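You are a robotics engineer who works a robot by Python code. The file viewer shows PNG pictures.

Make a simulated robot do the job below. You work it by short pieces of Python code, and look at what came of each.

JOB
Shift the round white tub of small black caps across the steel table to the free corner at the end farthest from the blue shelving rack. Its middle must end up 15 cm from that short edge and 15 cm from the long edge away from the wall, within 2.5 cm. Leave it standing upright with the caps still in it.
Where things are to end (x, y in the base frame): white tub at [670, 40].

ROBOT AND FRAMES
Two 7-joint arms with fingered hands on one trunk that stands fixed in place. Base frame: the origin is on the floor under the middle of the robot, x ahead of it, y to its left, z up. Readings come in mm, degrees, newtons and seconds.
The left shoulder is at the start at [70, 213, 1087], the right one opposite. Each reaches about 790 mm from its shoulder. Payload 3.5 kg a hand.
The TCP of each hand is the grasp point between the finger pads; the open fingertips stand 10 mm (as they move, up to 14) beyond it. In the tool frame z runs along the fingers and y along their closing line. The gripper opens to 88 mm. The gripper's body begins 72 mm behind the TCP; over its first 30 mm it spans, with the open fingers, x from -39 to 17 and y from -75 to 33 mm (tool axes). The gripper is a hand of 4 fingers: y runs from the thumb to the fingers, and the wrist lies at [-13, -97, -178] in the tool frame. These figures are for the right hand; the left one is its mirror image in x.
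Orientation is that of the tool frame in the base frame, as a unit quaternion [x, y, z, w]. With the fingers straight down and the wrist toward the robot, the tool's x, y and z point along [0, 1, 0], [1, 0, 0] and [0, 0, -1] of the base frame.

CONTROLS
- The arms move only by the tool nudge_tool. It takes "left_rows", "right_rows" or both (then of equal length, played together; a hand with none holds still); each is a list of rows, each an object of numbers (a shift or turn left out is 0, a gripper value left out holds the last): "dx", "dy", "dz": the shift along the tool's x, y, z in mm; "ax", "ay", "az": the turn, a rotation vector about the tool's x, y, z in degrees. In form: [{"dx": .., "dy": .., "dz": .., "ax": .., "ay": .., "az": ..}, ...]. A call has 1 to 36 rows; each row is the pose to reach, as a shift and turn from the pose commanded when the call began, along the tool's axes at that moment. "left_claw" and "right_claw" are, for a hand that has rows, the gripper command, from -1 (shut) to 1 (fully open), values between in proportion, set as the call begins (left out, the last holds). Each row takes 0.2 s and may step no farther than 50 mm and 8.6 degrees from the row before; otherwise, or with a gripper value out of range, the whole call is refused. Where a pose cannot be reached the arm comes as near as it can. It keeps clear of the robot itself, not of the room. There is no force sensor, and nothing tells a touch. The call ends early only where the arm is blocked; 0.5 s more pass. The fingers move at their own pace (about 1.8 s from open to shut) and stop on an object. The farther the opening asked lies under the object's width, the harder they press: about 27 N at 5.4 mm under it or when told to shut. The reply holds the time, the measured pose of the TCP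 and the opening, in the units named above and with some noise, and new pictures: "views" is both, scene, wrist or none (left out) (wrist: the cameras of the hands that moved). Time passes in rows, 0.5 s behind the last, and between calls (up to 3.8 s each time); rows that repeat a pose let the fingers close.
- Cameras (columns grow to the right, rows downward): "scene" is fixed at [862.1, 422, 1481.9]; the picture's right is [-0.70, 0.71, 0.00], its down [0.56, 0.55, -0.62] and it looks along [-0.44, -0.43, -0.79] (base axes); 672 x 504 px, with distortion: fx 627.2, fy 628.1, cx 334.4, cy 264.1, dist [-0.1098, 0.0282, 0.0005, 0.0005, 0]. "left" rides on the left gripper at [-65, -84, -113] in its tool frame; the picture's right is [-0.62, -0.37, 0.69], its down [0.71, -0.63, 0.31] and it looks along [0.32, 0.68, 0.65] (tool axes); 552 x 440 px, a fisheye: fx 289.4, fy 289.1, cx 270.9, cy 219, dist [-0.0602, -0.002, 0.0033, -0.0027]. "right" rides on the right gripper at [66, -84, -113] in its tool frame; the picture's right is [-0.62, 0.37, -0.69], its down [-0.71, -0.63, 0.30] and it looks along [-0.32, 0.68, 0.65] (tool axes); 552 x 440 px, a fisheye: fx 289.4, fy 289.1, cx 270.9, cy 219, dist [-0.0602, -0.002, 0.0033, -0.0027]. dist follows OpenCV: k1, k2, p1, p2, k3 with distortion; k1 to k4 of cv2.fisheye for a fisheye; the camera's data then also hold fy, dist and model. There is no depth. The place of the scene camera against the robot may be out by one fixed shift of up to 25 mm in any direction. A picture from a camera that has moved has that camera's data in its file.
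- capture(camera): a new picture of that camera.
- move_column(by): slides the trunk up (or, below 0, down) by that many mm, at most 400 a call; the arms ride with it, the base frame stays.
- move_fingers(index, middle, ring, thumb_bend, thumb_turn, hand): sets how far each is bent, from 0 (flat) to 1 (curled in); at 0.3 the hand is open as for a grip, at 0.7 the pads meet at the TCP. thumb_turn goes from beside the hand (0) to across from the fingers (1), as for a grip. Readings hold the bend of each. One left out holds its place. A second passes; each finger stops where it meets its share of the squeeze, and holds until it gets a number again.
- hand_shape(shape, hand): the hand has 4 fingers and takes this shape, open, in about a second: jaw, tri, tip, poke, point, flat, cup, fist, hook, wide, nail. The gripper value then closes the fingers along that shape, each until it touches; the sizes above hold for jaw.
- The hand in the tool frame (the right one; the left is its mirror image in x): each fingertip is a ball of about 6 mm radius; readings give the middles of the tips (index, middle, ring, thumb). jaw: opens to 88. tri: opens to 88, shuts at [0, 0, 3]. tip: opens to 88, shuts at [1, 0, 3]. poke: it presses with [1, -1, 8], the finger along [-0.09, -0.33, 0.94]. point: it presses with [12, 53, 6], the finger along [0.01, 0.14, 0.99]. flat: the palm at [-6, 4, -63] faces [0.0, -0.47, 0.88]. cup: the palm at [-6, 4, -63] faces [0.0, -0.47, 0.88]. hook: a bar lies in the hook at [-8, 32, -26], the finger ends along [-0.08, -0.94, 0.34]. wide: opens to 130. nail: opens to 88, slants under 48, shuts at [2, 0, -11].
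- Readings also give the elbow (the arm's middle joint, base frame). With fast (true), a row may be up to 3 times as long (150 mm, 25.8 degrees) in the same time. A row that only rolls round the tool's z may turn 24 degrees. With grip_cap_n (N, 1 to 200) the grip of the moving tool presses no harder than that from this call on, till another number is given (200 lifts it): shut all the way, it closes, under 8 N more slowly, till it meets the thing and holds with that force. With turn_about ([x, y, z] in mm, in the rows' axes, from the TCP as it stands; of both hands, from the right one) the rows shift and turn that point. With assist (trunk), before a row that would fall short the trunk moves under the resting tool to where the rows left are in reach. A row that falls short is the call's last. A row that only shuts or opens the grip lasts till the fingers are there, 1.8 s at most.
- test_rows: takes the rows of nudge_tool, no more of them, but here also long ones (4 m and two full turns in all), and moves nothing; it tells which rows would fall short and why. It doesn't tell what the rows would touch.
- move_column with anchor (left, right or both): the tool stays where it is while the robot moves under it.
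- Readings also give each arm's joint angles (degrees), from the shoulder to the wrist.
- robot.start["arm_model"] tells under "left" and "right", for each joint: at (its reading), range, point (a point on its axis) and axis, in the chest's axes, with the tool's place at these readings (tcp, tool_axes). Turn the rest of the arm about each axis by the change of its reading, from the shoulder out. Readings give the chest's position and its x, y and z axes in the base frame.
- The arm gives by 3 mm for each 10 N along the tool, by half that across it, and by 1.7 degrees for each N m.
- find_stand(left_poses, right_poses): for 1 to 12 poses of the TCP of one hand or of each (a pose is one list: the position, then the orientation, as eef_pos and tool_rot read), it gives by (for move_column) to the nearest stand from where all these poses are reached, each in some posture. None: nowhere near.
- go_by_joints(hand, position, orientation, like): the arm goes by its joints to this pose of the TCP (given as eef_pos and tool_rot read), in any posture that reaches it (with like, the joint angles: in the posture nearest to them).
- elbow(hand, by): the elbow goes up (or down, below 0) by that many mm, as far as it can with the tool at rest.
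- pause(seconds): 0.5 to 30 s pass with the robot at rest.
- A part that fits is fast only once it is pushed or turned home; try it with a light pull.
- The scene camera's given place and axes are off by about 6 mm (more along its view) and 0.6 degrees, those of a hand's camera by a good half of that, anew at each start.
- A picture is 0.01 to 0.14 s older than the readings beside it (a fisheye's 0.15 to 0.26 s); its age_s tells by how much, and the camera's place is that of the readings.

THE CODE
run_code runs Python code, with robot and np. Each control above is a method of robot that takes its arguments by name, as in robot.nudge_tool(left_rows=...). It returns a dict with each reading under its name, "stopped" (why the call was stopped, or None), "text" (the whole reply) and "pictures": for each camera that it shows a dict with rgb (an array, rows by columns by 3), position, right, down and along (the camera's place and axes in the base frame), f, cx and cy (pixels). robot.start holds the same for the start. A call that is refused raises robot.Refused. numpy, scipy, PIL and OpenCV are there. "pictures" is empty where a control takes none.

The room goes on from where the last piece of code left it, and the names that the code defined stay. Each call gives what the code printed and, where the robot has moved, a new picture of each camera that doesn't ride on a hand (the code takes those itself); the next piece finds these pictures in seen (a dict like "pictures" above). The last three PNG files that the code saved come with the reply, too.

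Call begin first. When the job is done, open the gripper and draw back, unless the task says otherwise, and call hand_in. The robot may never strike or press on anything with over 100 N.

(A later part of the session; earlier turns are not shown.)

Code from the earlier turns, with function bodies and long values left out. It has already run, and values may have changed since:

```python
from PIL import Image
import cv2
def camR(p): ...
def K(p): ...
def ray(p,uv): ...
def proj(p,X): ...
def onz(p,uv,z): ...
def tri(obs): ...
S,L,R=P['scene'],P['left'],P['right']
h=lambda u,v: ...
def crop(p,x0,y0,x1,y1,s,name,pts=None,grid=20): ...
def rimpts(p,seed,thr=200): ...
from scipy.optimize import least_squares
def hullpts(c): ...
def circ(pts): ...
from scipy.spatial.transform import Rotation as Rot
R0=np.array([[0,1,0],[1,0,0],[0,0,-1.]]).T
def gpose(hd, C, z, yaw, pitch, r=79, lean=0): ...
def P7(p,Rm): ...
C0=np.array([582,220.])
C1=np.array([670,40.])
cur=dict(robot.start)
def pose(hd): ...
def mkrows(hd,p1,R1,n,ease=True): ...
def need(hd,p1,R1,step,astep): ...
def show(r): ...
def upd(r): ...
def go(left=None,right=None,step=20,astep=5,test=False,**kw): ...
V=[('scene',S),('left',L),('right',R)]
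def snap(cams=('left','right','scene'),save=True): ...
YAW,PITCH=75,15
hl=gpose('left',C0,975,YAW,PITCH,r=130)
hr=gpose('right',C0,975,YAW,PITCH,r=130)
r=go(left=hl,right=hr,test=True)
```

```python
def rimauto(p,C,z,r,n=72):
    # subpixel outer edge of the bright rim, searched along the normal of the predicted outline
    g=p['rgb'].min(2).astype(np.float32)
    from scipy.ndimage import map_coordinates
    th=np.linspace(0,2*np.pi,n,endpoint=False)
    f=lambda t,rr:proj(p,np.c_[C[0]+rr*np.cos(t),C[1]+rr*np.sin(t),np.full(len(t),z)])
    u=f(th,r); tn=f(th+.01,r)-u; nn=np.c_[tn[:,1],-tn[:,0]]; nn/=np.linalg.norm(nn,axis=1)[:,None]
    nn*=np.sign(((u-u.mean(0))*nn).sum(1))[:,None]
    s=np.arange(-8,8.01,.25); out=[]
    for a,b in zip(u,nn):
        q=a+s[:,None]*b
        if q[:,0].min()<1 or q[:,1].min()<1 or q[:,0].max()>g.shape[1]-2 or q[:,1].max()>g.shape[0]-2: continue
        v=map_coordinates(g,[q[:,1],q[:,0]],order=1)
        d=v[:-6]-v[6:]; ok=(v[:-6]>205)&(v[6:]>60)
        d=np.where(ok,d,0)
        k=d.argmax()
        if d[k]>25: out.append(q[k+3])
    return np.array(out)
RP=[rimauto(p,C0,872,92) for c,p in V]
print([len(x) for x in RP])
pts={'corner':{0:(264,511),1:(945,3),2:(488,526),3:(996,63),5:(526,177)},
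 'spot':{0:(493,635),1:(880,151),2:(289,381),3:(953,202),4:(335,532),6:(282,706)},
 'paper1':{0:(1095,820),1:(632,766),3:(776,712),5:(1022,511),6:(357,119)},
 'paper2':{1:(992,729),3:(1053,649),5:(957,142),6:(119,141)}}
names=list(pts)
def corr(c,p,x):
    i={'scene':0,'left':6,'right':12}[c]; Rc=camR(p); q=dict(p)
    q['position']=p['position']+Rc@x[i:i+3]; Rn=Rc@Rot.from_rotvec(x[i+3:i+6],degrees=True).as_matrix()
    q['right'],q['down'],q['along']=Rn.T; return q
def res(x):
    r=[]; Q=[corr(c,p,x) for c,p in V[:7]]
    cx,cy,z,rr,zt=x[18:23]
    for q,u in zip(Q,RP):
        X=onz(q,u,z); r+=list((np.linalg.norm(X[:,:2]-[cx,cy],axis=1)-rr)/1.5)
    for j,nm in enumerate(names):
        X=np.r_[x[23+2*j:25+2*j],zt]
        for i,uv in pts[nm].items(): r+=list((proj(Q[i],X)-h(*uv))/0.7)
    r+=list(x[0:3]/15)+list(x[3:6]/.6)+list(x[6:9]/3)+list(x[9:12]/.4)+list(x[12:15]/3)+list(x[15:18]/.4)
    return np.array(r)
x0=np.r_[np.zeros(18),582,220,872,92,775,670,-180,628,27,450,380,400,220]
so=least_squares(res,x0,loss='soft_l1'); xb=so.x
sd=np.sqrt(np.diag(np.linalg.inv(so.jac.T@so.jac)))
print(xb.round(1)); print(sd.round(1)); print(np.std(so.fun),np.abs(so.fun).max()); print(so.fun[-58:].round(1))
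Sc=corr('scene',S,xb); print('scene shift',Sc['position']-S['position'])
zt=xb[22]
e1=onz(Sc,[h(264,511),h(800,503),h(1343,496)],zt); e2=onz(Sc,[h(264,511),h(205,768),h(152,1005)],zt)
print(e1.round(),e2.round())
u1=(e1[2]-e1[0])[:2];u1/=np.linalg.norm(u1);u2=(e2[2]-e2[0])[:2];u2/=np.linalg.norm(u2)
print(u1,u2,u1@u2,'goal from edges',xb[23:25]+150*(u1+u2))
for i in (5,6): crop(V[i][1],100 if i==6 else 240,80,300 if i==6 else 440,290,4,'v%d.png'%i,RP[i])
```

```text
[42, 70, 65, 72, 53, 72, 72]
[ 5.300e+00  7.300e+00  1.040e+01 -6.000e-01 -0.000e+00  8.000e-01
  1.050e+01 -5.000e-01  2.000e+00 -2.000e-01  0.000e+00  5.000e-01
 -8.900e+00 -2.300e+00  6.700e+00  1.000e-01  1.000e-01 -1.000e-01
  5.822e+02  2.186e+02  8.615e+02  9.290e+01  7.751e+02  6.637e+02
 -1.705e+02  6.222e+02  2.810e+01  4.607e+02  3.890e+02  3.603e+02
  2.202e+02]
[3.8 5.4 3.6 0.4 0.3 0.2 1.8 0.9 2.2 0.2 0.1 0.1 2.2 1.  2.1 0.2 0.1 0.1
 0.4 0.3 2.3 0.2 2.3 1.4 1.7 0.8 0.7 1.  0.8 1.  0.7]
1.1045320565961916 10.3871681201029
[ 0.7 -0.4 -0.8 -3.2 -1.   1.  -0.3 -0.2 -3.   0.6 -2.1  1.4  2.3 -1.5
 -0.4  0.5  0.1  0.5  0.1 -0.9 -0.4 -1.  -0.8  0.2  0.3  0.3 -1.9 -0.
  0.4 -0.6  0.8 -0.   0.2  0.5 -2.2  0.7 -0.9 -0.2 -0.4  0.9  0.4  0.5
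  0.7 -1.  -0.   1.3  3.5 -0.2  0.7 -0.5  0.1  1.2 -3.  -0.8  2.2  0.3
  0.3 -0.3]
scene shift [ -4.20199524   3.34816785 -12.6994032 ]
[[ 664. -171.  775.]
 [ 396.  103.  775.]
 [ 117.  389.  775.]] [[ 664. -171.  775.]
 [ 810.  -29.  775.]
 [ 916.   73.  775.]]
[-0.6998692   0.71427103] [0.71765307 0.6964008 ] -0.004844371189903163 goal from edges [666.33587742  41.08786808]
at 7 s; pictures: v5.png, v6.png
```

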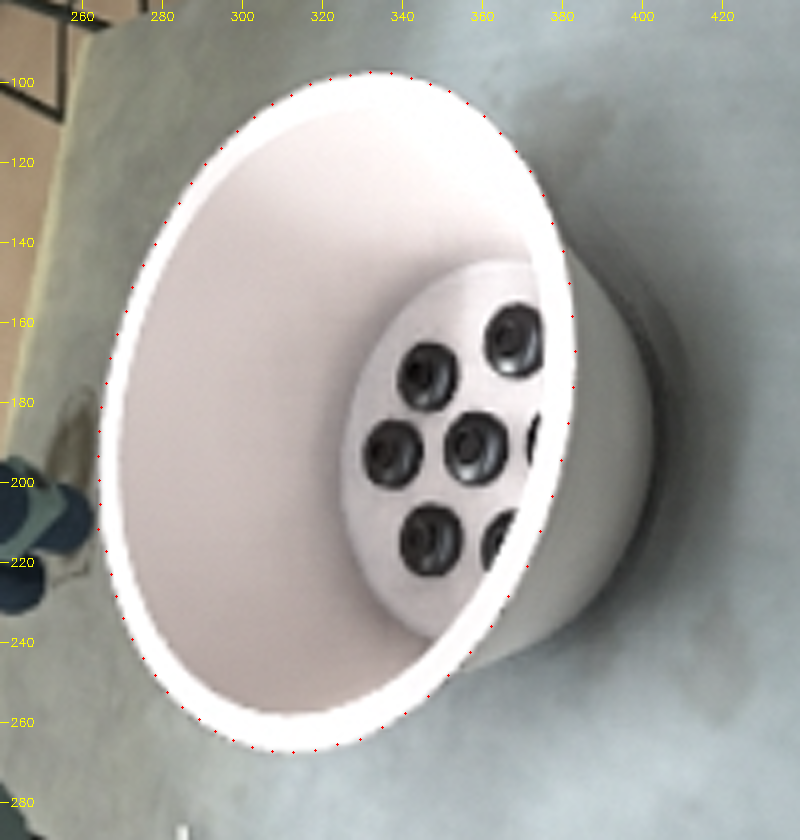

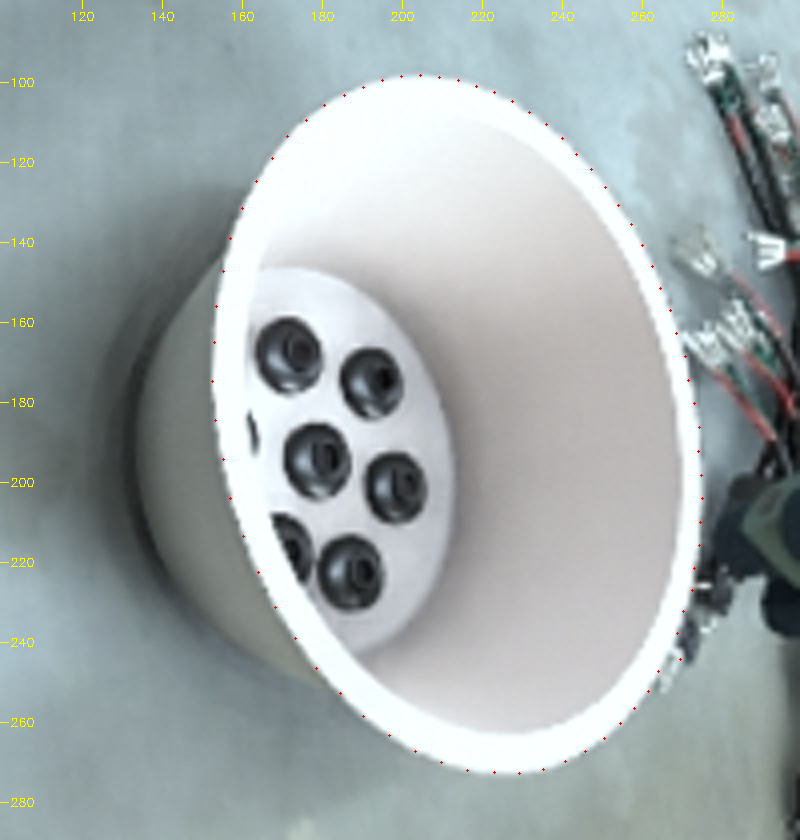

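```python
np.set_printoptions(suppress=True,linewidth=160)
k=0
for i,u in enumerate(RP):
    f=so.fun[k:k+len(u)]*1.5;k+=len(u); print(i,V[i][0],f.mean().round(2),f.std().round(2),np.abs(f).max().round(1))
def tips(hd,st=None):
    st=st or cur
    Rm=Rot.from_quat(st[hd+'_tool_rot']).as_matrix(); return np.array(st[hd+'_fingertips'])@Rm.T+st[hd+'_eef_pos']
def overlay(c,p,name,box,s,x=None):
    x0,y0,x1,y1=box
    im=cv2.resize(p['rgb'][y0:y1,x0:x1],None,fx=s,fy=s,interpolation=cv2.INTER_CUBIC)
    im=(255*(im/255.)**0.7).astype(np.uint8)
    for q,col in[(p,(255,0,0)),(corr(c,p,xb if x is None else x),(0,255,0))]:
        for hd in['left','right']:
            for X in tips(hd):
                u=proj(q,X); rad=6*q['f']/np.linalg.norm(X-q['position'])
                cv2.circle(im,(int((u[0]-x0+.5)*s),int((u[1]-y0+.5)*s)),int(rad*s),col,1)
    Image.fromarray(im).save(name)
overlay('left',V[5][1],'a.png',(140,20,360,380),3)
overlay('right',V[6][1],'b.png',(190,20,410,390),3)
overlay('scene',seen['scene'],'c.png',(270,150,600,400),4)
```

```text
0 scene -0.87 3.07 13.2
1 left -0.74 0.97 7.5
2 right -0.62 2.77 15.6
3 left 0.26 0.42 1.1
4 right -0.27 0.81 1.6
5 left 0.51 0.48 2.3
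6 right 0.15 0.87 5.7
at 7 s; pictures: a.png, b.png, c.png
```

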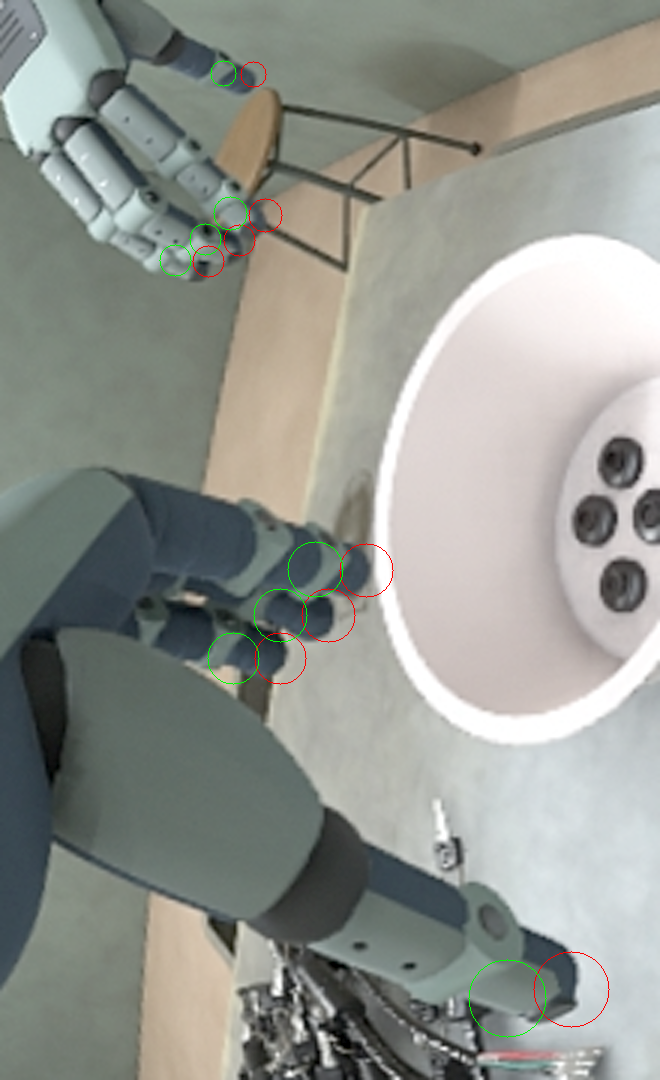

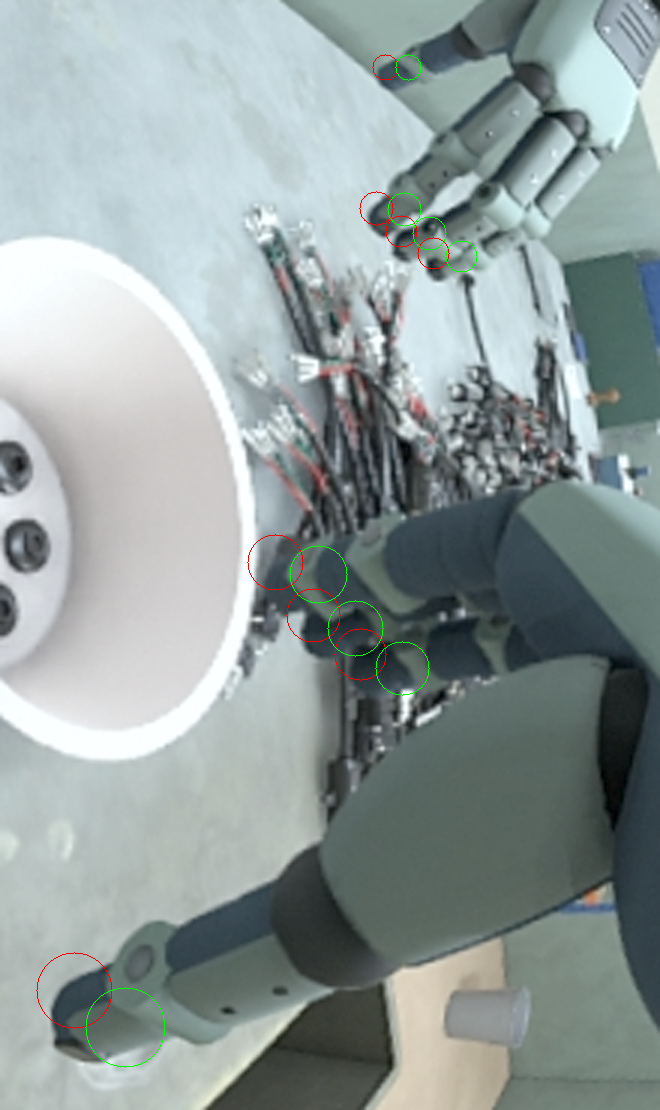

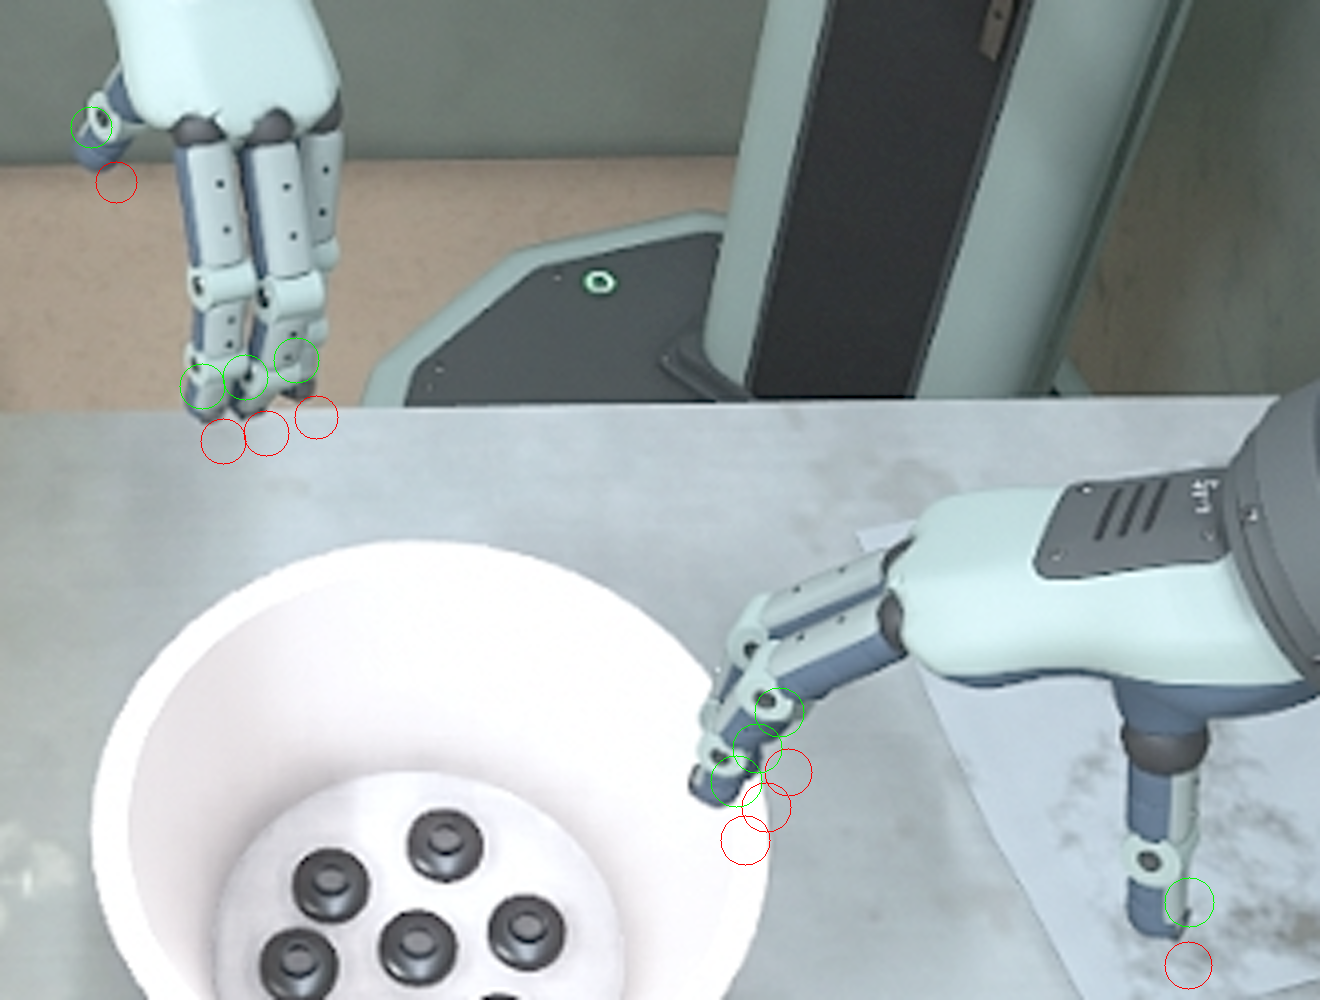

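```python
TL,TR=tips('left'),tips('right'); TR0=tips('right',robot.start)
known=[(5,TL[0],(255.5,209.5)),(5,TL[1],(242.8,224.8)),(5,TL[2],(226.8,238.8)),(5,TL[3],(321,348)),(5,TR[0],(222.8,91.2)),(5,TR[3],(220.5,46.2)),
(6,TR[0],(285.5,214.5)),(6,TR[1],(298.8,231.2)),(6,TR[2],(314.5,242.2)),(6,TR[3],(218.8,359.5)),(6,TL[0],(317.5,91.2)),(6,TL[3],(319.5,45.2)),
(0,TR[3],(294,187)),(0,TR[0],(320.5,249.5)),(0,TL[2],(448.3,345.3)),(0,TL[3],(558.3,377.5)),(0,TR0[0],(235,100)),(0,TR0[3],(296,61))]
k=0;RP2=[]
for u in RP:
    f=so.fun[k:k+len(u)]*1.5;k+=len(u); RP2.append(u[np.abs(f-np.median(f))<2][::3])
RP_old=RP; RP=RP2
def res2(x):
    Q=[corr(c,p,x) for c,p in V[:7]]
    return np.r_[res(x),np.concatenate([(proj(Q[i],X)-uv)/1.5 for i,X,uv in known])]
so2=least_squares(res2,xb,loss='soft_l1'); xb=so2.x
print(xb.round(1)); print(np.sqrt(np.diag(np.linalg.inv(so2.jac.T@so2.jac))).round(1)); print((so2.fun[-36:]*1.5).round(1))
k=0
for i,u in enumerate(RP):
    f=so2.fun[k:k+len(u)]*1.5;k+=len(u); print(i,V[i][0],f.mean().round(2),f.std().round(2))
Sc=corr('scene',S,xb); zt=xb[22]; print(Sc['position']-S['position'])
e1=onz(Sc,[h(264,511),h(800,503),h(1343,496)],zt); e2=onz(Sc,[h(264,511),h(205,768),h(152,1005)],zt)
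u1=(e1[2]-e1[0])[:2];u1/=np.linalg.norm(u1);u2=(e2[2]-e2[0])[:2];u2/=np.linalg.norm(u2)
print('goal from edges',xb[23:25]+150*(u1+u2))
zr=xb[20]
print('inner rim',np.linalg.norm(onz(Sc,[(301.5,357),(380,424)],zr)[:,:2]-xb[18:20],axis=1))
print('floor',np.linalg.norm(onz(Sc,[(322.5,389),(425,389),(374,342)],zt+3)[:,:2]-xb[18:20],axis=1))
print('outer base',np.linalg.norm(onz(corr('left',V[5][1],xb),[(402.5,188)],zt)[:,:2]-xb[18:20],axis=1),np.linalg.norm(onz(corr('right',V[6][1],xb),[(133.5,190)],zt)[:,:2]-xb[18:20],axis=1))
```

```text
[  10.     9.4   -0.9   -0.1   -0.4    0.5    4.2   -1.2   -4.4   -0.3    0.2    0.2   -2.6   -3.6    0.8    0.2    0.1   -0.2  581.6  219.3  868.4   93.6
  782.2  665.3 -172.5  622.    27.4  458.5  389.7  358.   220.1]
[4.3 4.2 2.  0.3 0.3 0.2 0.8 0.9 0.8 0.2 0.1 0.1 0.7 1.  0.8 0.2 0.1 0.1 0.4 0.3 0.6 0.2 0.9 1.3 1.4 0.8 0.7 0.8 0.8 0.8 0.8]
[-1.   0.7 -0.2 -0.1  0.4  0.1 -2.1 -1.3  0.5  1.6 -0.6 -0.5 -0.1 -1.  -1.1 -0.2 -1.3  1.7  0.9 -1.4  0.3  1.6  1.  -0.3 -0.3 -0.6 22.8 -5.7  1.8  2.1  3.2
  0.3 -2.   1.1 -2.5 -0.1]
0 scene 0.31 0.36
1 left -0.73 0.82
2 right 0.1 0.71
3 left 0.13 0.45
4 right -0.36 1.13
5 left 0.36 0.47
6 right -0.03 0.71
[-1.25467963 12.73545793 -5.09887726]
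goal from edges [665.84783627  39.70449585]
inner rim [83.58105604 83.38253473]
floor [62.42918602 62.32376628 65.08839676]
outer base [63.09920734] [63.75190051]
at 7 s; pictures: none, as the robot has not moved
```

```python
C0=np.array([581.6,219.3]); C1=np.array([668.5,40.])
def rowto(hd,p,Rm):
    p0,Ra=pose(hd); d=Ra.T@(np.array(p)-p0); rv=Rot.from_matrix(Ra.T@Rm).as_rotvec(degrees=True)
    return dict(zip(['dx','dy','dz','ax','ay','az'],[float(v) for v in np.r_[d,rv]]))
def path(hd,yaw,pitch,lean):
    W=[(C0,900,92),(C0,843,78.5),(C0,873,78.5),((C0+C1)/2,873,78.5),(C1,873,78.5),(C1,843,78.5),(C1,900,92),(C1,950,105)]
    return [rowto(hd,*gpose(hd,c,z,yaw,pitch,r=r,lean=lean)) for c,z,r in W]
for yaw,pitch,lean in [(75,15,-12),(80,15,-12),(80,20,-12),(85,20,-12)]:
    r=robot.test_rows(left_rows=path('left',yaw,pitch,lean),right_rows=path('right',yaw,pitch,lean))
    print(yaw,pitch,lean,r['text'])
```

```text
75 15 -12 every row is in reach
left fingertips at the last pose, as now bent (base frame): [[648.0, 93.0, 957.0], [662.0, 97.0, 960.0], [674.0, 101.0, 967.0], [628.0, 189.0, 939.0]]
right fingertips at the last pose, as now bent (base frame): [[651.0, -14.0, 957.0], [665.0, -17.0, 960.0], [676.0, -22.0, 966.0], [630.0, -109.0, 938.0]]
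80 15 -12 every row is in reach
left fingertips at the last pose, as now bent (base frame): [[653.0, 95.0, 958.0], [667.0, 97.0, 960.0], [679.0, 100.0, 967.0], [641.0, 191.0, 939.0]]
right fingertips at the last pose, as now bent (base frame): [[656.0, -16.0, 957.0], [670.0, -18.0, 960.0], [682.0, -21.0, 966.0], [644.0, -112.0, 939.0]]
80 20 -12 every row is in reach
left fingertips at the last pose, as now bent (base frame): [[654.0, 95.0, 957.0], [667.0, 97.0, 961.0], [679.0, 101.0, 969.0], [641.0, 191.0, 939.0]]
right fingertips at the last pose, as now bent (base frame): [[656.0, -16.0, 957.0], [670.0, -18.0, 961.0], [681.0, -22.0, 968.0], [644.0, -112.0, 939.0]]
85 20 -12 every row is in reach
left fingertips at the last pose, as now bent (base frame): [[658.0, 96.0, 957.0], [672.0, 97.0, 961.0], [684.0, 99.0, 969.0], [655.0, 193.0, 939.0]]
right fingertips at the last pose, as now bent (base frame): [[661.0, -17.0, 957.0], [674.0, -18.0, 961.0], [686.0, -20.0, 968.0], [657.0, -114.0, 939.0]]
at 7 s; pictures: scene
```

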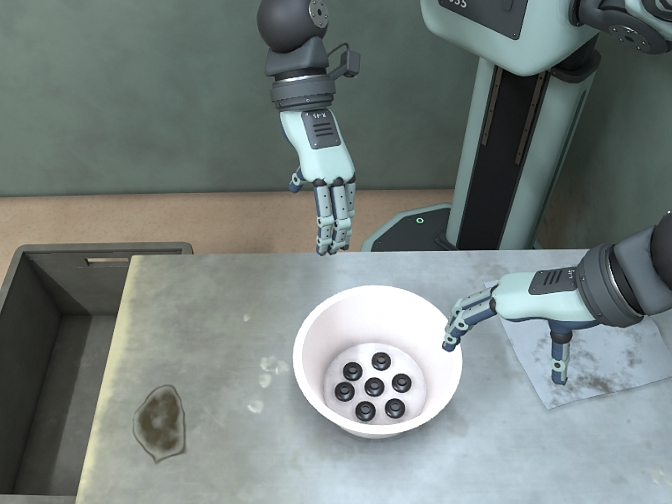

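```python
YAW,PITCH,LEAN=80,15,-12
G=lambda hd,c,z,r:gpose(hd,c,z,YAW,PITCH,r=r,lean=LEAN)
go(left=G('left',C0,895,90),right=G('right',C0,895,90),step=10,astep=3,left_claw=0.25,right_claw=0.25)
for hd in['left','right']:
    T=tips(hd); print(hd,'target',G(hd,C0,895,90)[0].round(1),'tip r',np.linalg.norm(T[:,:2]-C0,axis=1).round(1),'z',T[:,2].round(1))
A3=snap(('left','right'))
```

```text
t 9.3 stopped None
  left [566.9, 308.8, 894.3] [0.981, 0.098, 0.14, 0.092] w 54.6 J [122.0, 31.3, -15.2, 69.5, -64.3, -34.5, -73.2] el [294.4, 373.7, 1192.9]
  right [568.2, 130.3, 894.9] [0.099, 0.981, 0.091, 0.141] w 53.9 J [114.1, 1.4, 47.3, 79.3, 2.7, -8.8, -76.5] el [347.6, -199.6, 1189.2]
left target [566.  307.9 895. ] tip r [ 57.3  58.1  62.7 123. ] z [897.3 901.1 906.4 884.6]
right target [566.  130.7 895. ] tip r [ 55.9  57.9  63.1 123.6] z [898.3 901.7 908.2 886.1]
views up to 8
at 9 s; pictures: scene, left.png, right.png
```

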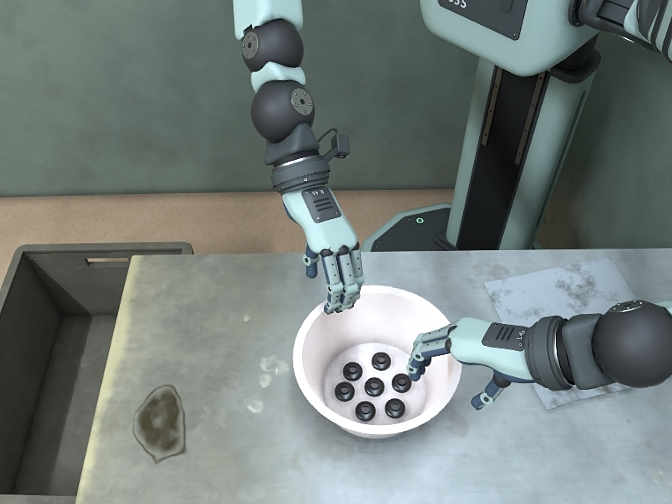

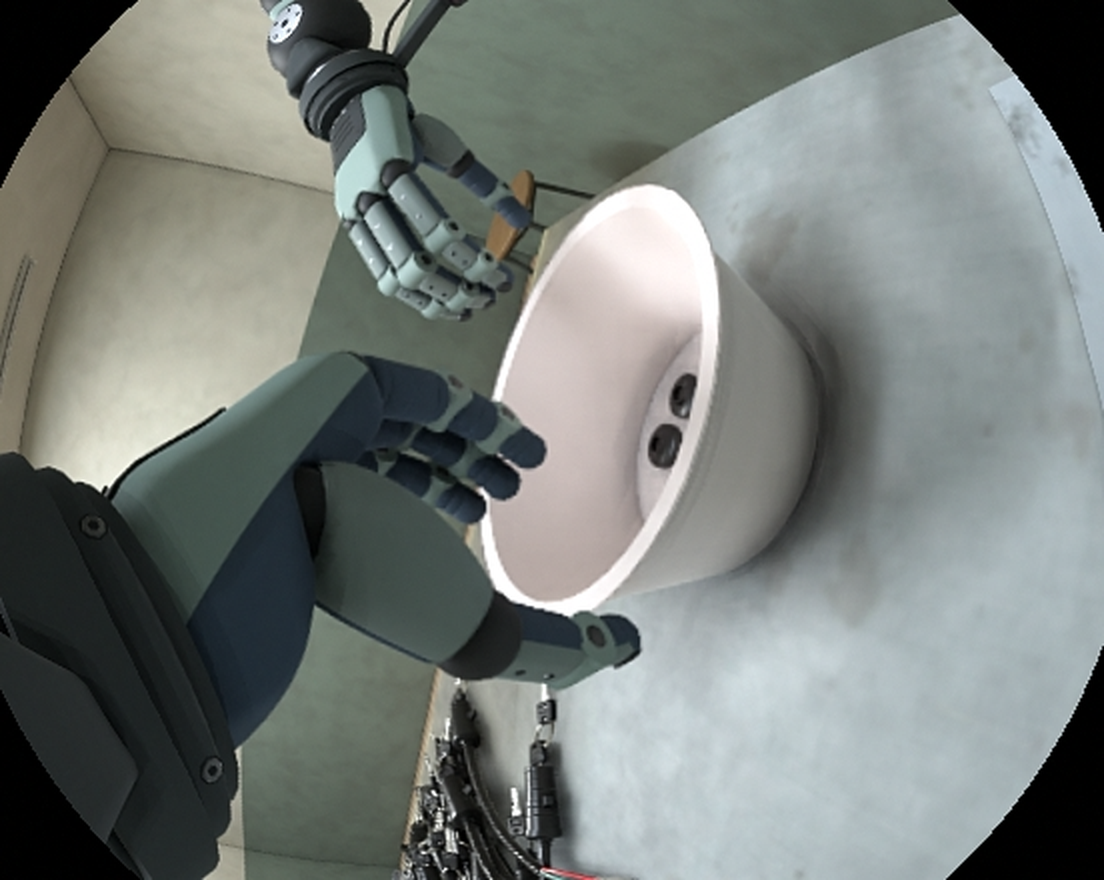

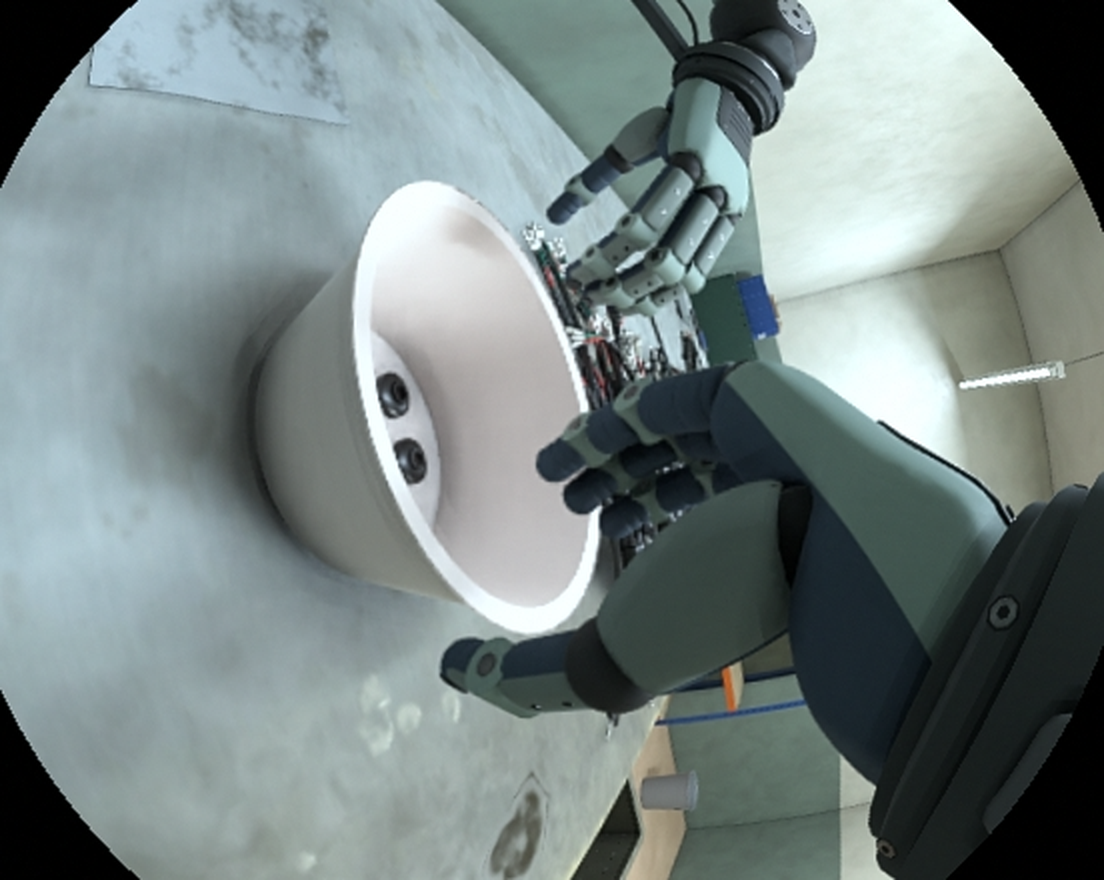

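```python
for c in['left','right']:
    q=corr(c,A3[c],xb); u=rimauto(q,C0,868,93); X=onz(q,u,868); rr=np.linalg.norm(X[:,:2]-C0,axis=1); ok=np.abs(rr-93)<5
    print(c,ok.sum(),np.round(circ(X[ok]),1))
go(left=G('left',C0,841,78),right=G('right',C0,841,78),step=6,astep=3)
for hd in['left','right']:
    T=tips(hd); print(hd,'target',G(hd,C0,841,78)[0].round(1),'tip r',np.linalg.norm(T[:,:2]-C0,axis=1).round(1),'z',T[:,2].round(1))
A4=snap(('left','right'))
```

```text
left 57 [580.4 218.3  93.4   1. ]
right 61 [580.2 217.9  92.3   0.7]
t 12.0 stopped None
  left [567.0, 295.1, 841.3] [0.981, 0.099, 0.139, 0.093] w 54.6 J [114.3, 30.1, -13.3, 68.9, -62.9, -29.2, -77.1] el [311.4, 368.2, 1165.4]
  right [568.2, 141.9, 839.3] [0.1, 0.981, 0.092, 0.136] w 53.9 J [105.8, -1.5, 46.7, 74.3, 1.4, -6.1, -79.9] el [358.0, -184.1, 1147.6]
left target [568.1 296.1 841. ] tip r [ 44.   44.5  49.5 109.5] z [844.4 848.1 853.5 831.5]
right target [568.1 142.5 841. ] tip r [ 44.6  46.3  52.  112.1] z [842.8 846.  852.4 830.4]
views up to 10
at 12 s; pictures: scene, left.png, right.png
```

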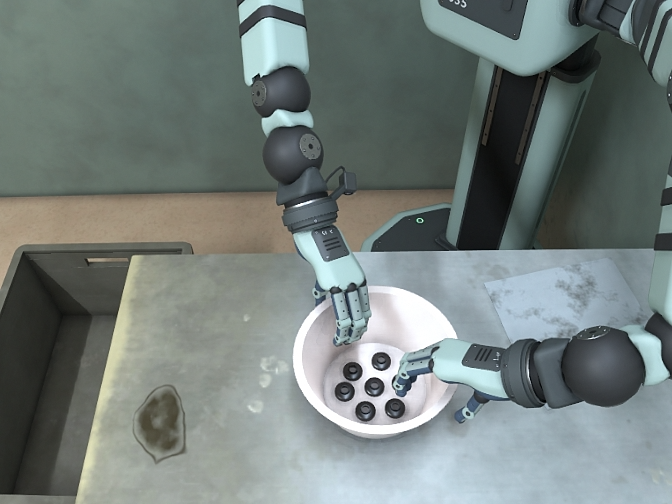

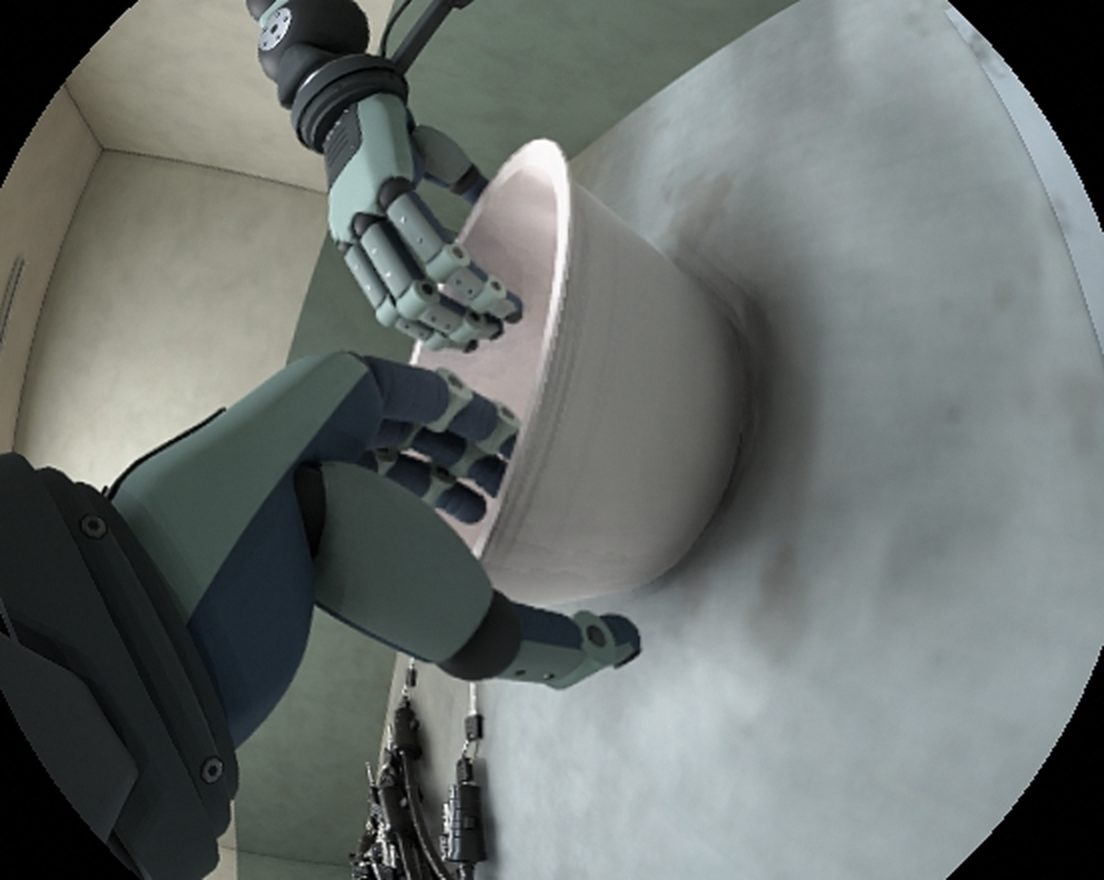

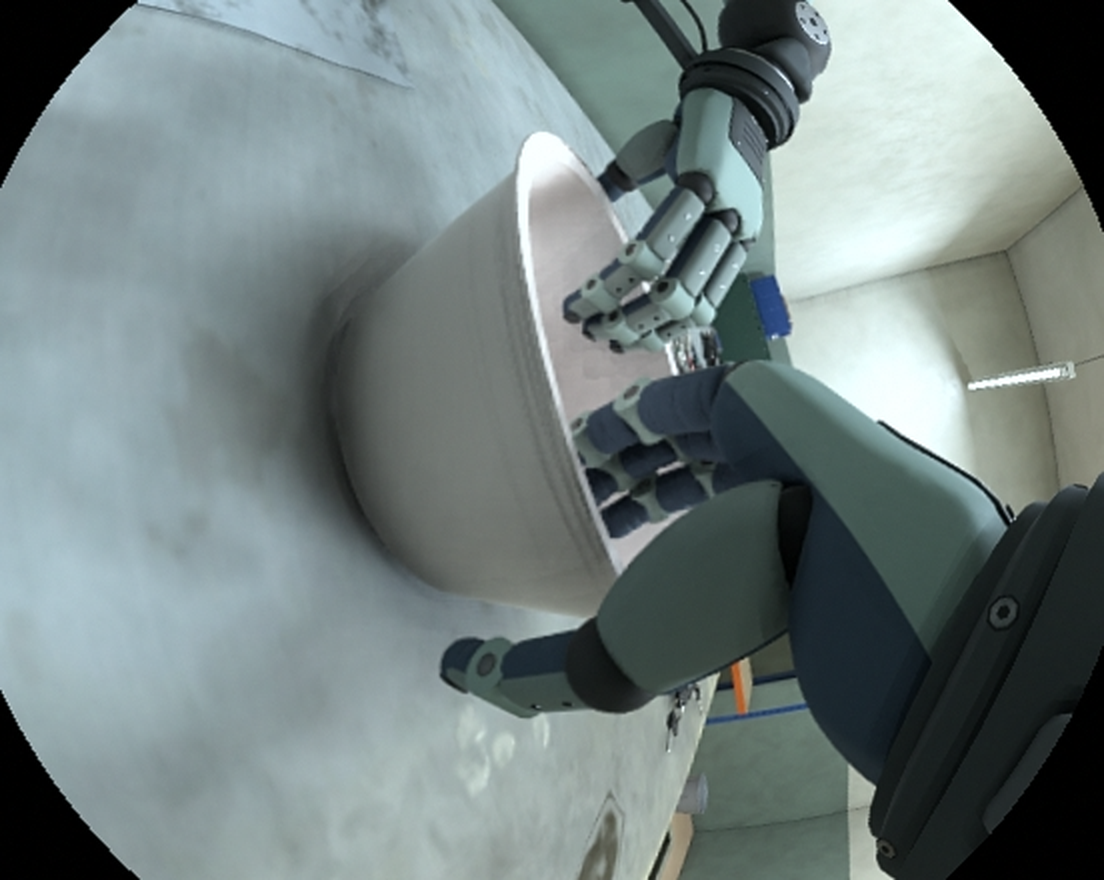

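```python
Z=[dict(dx=0.)]
r=upd(robot.nudge_tool(left_rows=Z*6,right_rows=Z*6,left_claw=-1,right_claw=-1,grip_cap_n=15))
for hd in['left','right']:
    T=tips(hd); print(hd,cur[hd+'_bend'],cur[hd+'_fingertips'],'tip r',np.linalg.norm(T[:,:2]-C0,axis=1).round(1),'z',T[:,2].round(1))
A5=snap(('left','right'))
```

```text
t 15.7 stopped None
  left [566.5, 293.3, 842.7] [0.981, 0.098, 0.14, 0.093] w 0.2 J [114.4, 30.1, -13.2, 68.9, -63.0, -29.2, -77.2] el [311.4, 368.2, 1165.4]
  right [567.9, 142.5, 840.6] [0.101, 0.981, 0.096, 0.137] w 0.0 J [105.8, -1.4, 46.8, 74.3, 1.3, -6.0, -79.8] el [358.5, -182.4, 1144.4]
left [0.7, 0.71, 0.7, 0.7, 1.0] [[-7.5, 4.7, 2.7], [7.8, 3.5, 3.5], [22.8, 5.9, -0.7], [-0.7, -7.5, 2.5]] tip r [70.5 72.1 73.7 82.3] z [839.2 842.1 850.4 838.6]
right [0.67, 0.71, 0.7, 0.7, 1.0] [[10.6, 4.4, 3.8], [-9.9, 4.2, 3.1], [-23.1, 6.7, -0.1], [2.3, -6.2, 1.9]] tip r [72.9 74.5 76.1 83.6] z [835.3 841.  847.9 836.9]
views up to 12
at 16 s; pictures: scene, left.png, right.png
```

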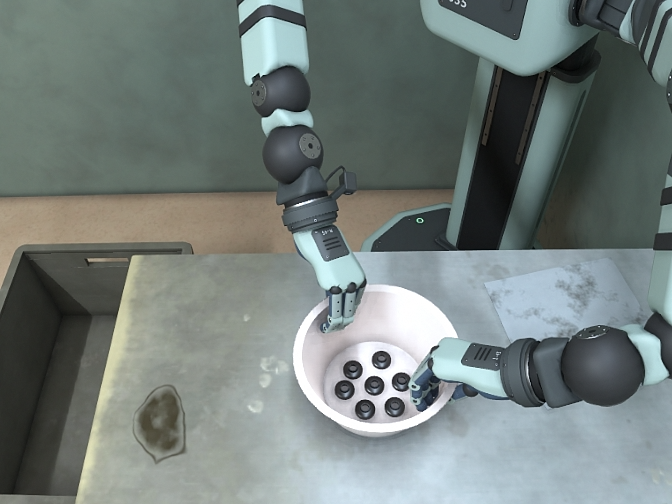

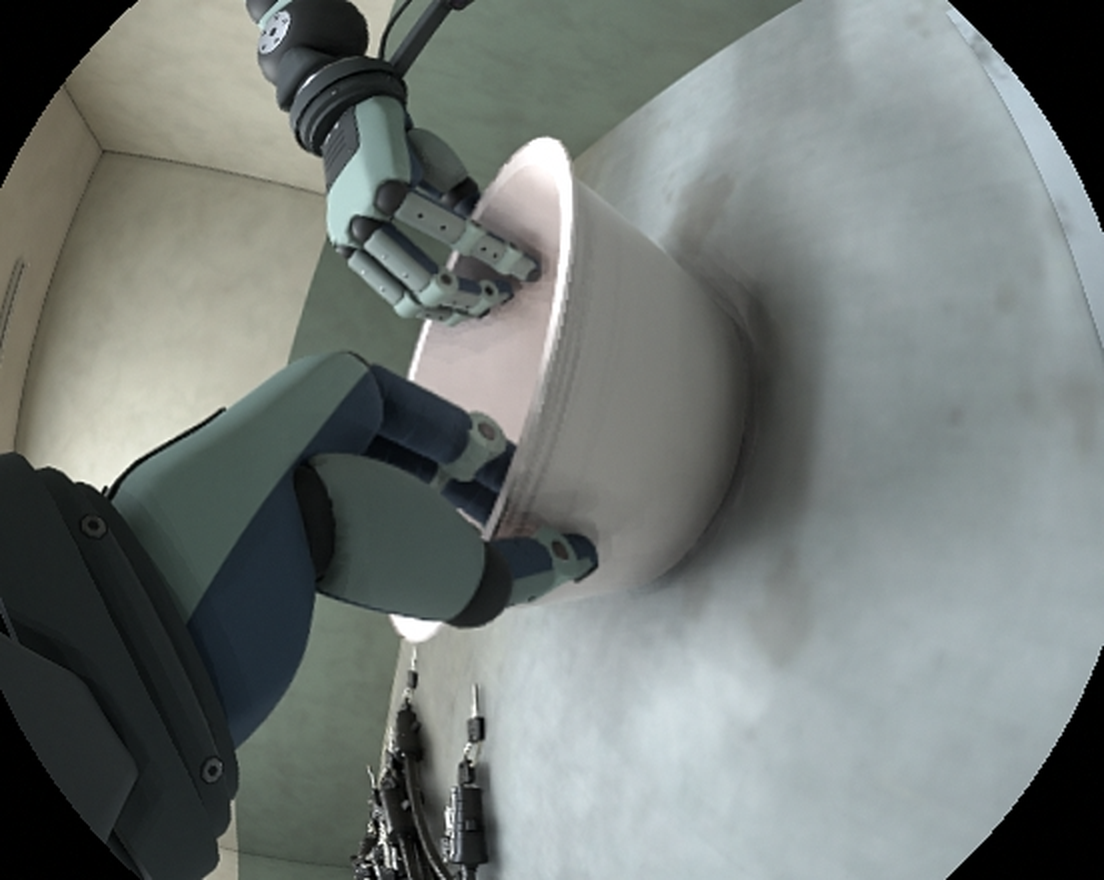

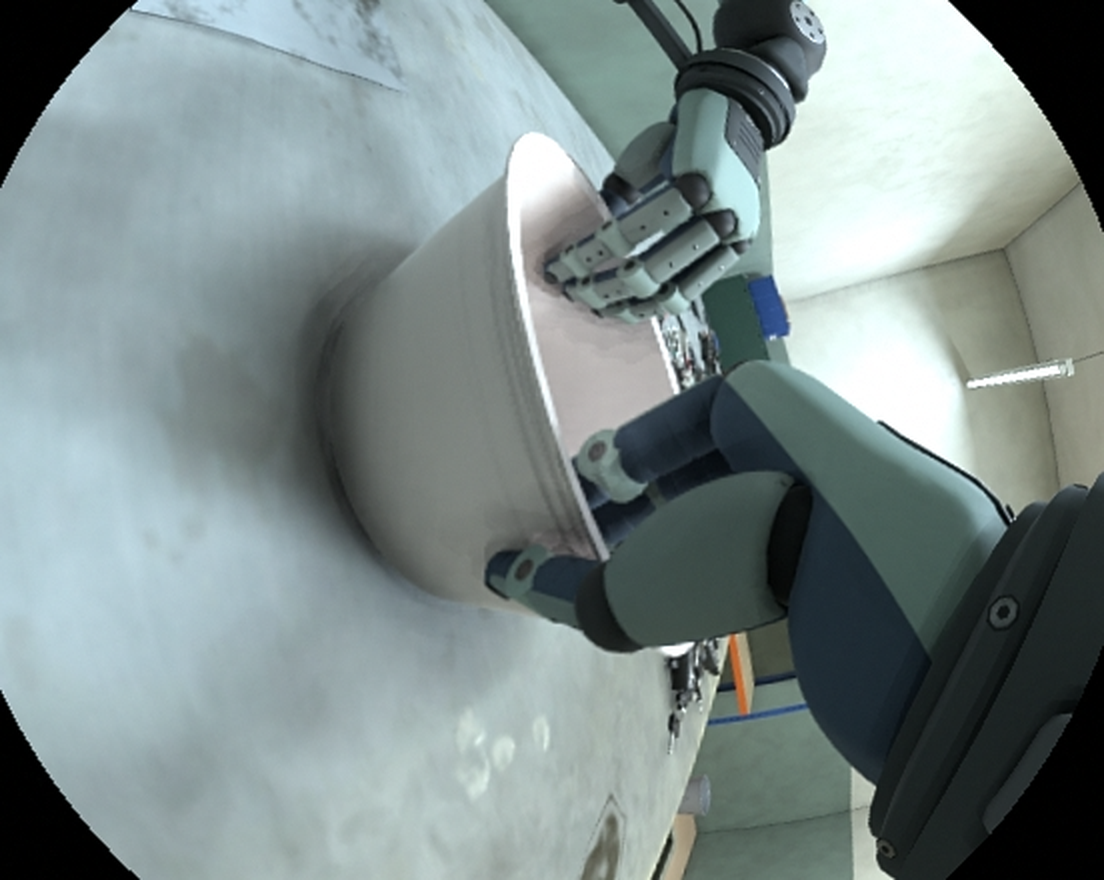

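```python
grip={hd:pose(hd) for hd in['left','right']}
def both(d,step=5,**kw):
    d=np.array(d,float)
    return go(left=(pose('left')[0]+d,None),right=(pose('right')[0]+d,None),step=step,**kw)
both([0,0,25],step=3)
A6=snap(('left','right'))
```

```text
t 18.0 stopped None
  left [566.8, 296.0, 866.4] [0.981, 0.098, 0.137, 0.094] w 0.2 J [118.3, 29.8, -14.5, 70.3, -63.3, -30.8, -75.4] el [306.5, 364.6, 1182.1]
  right [568.7, 141.1, 865.5] [0.101, 0.981, 0.092, 0.136] w 0.0 J [109.2, -0.8, 47.7, 75.9, 2.6, -7.3, -78.0] el [355.0, -187.9, 1165.9]
views up to 14
at 18 s; pictures: scene, left.png, right.png
```

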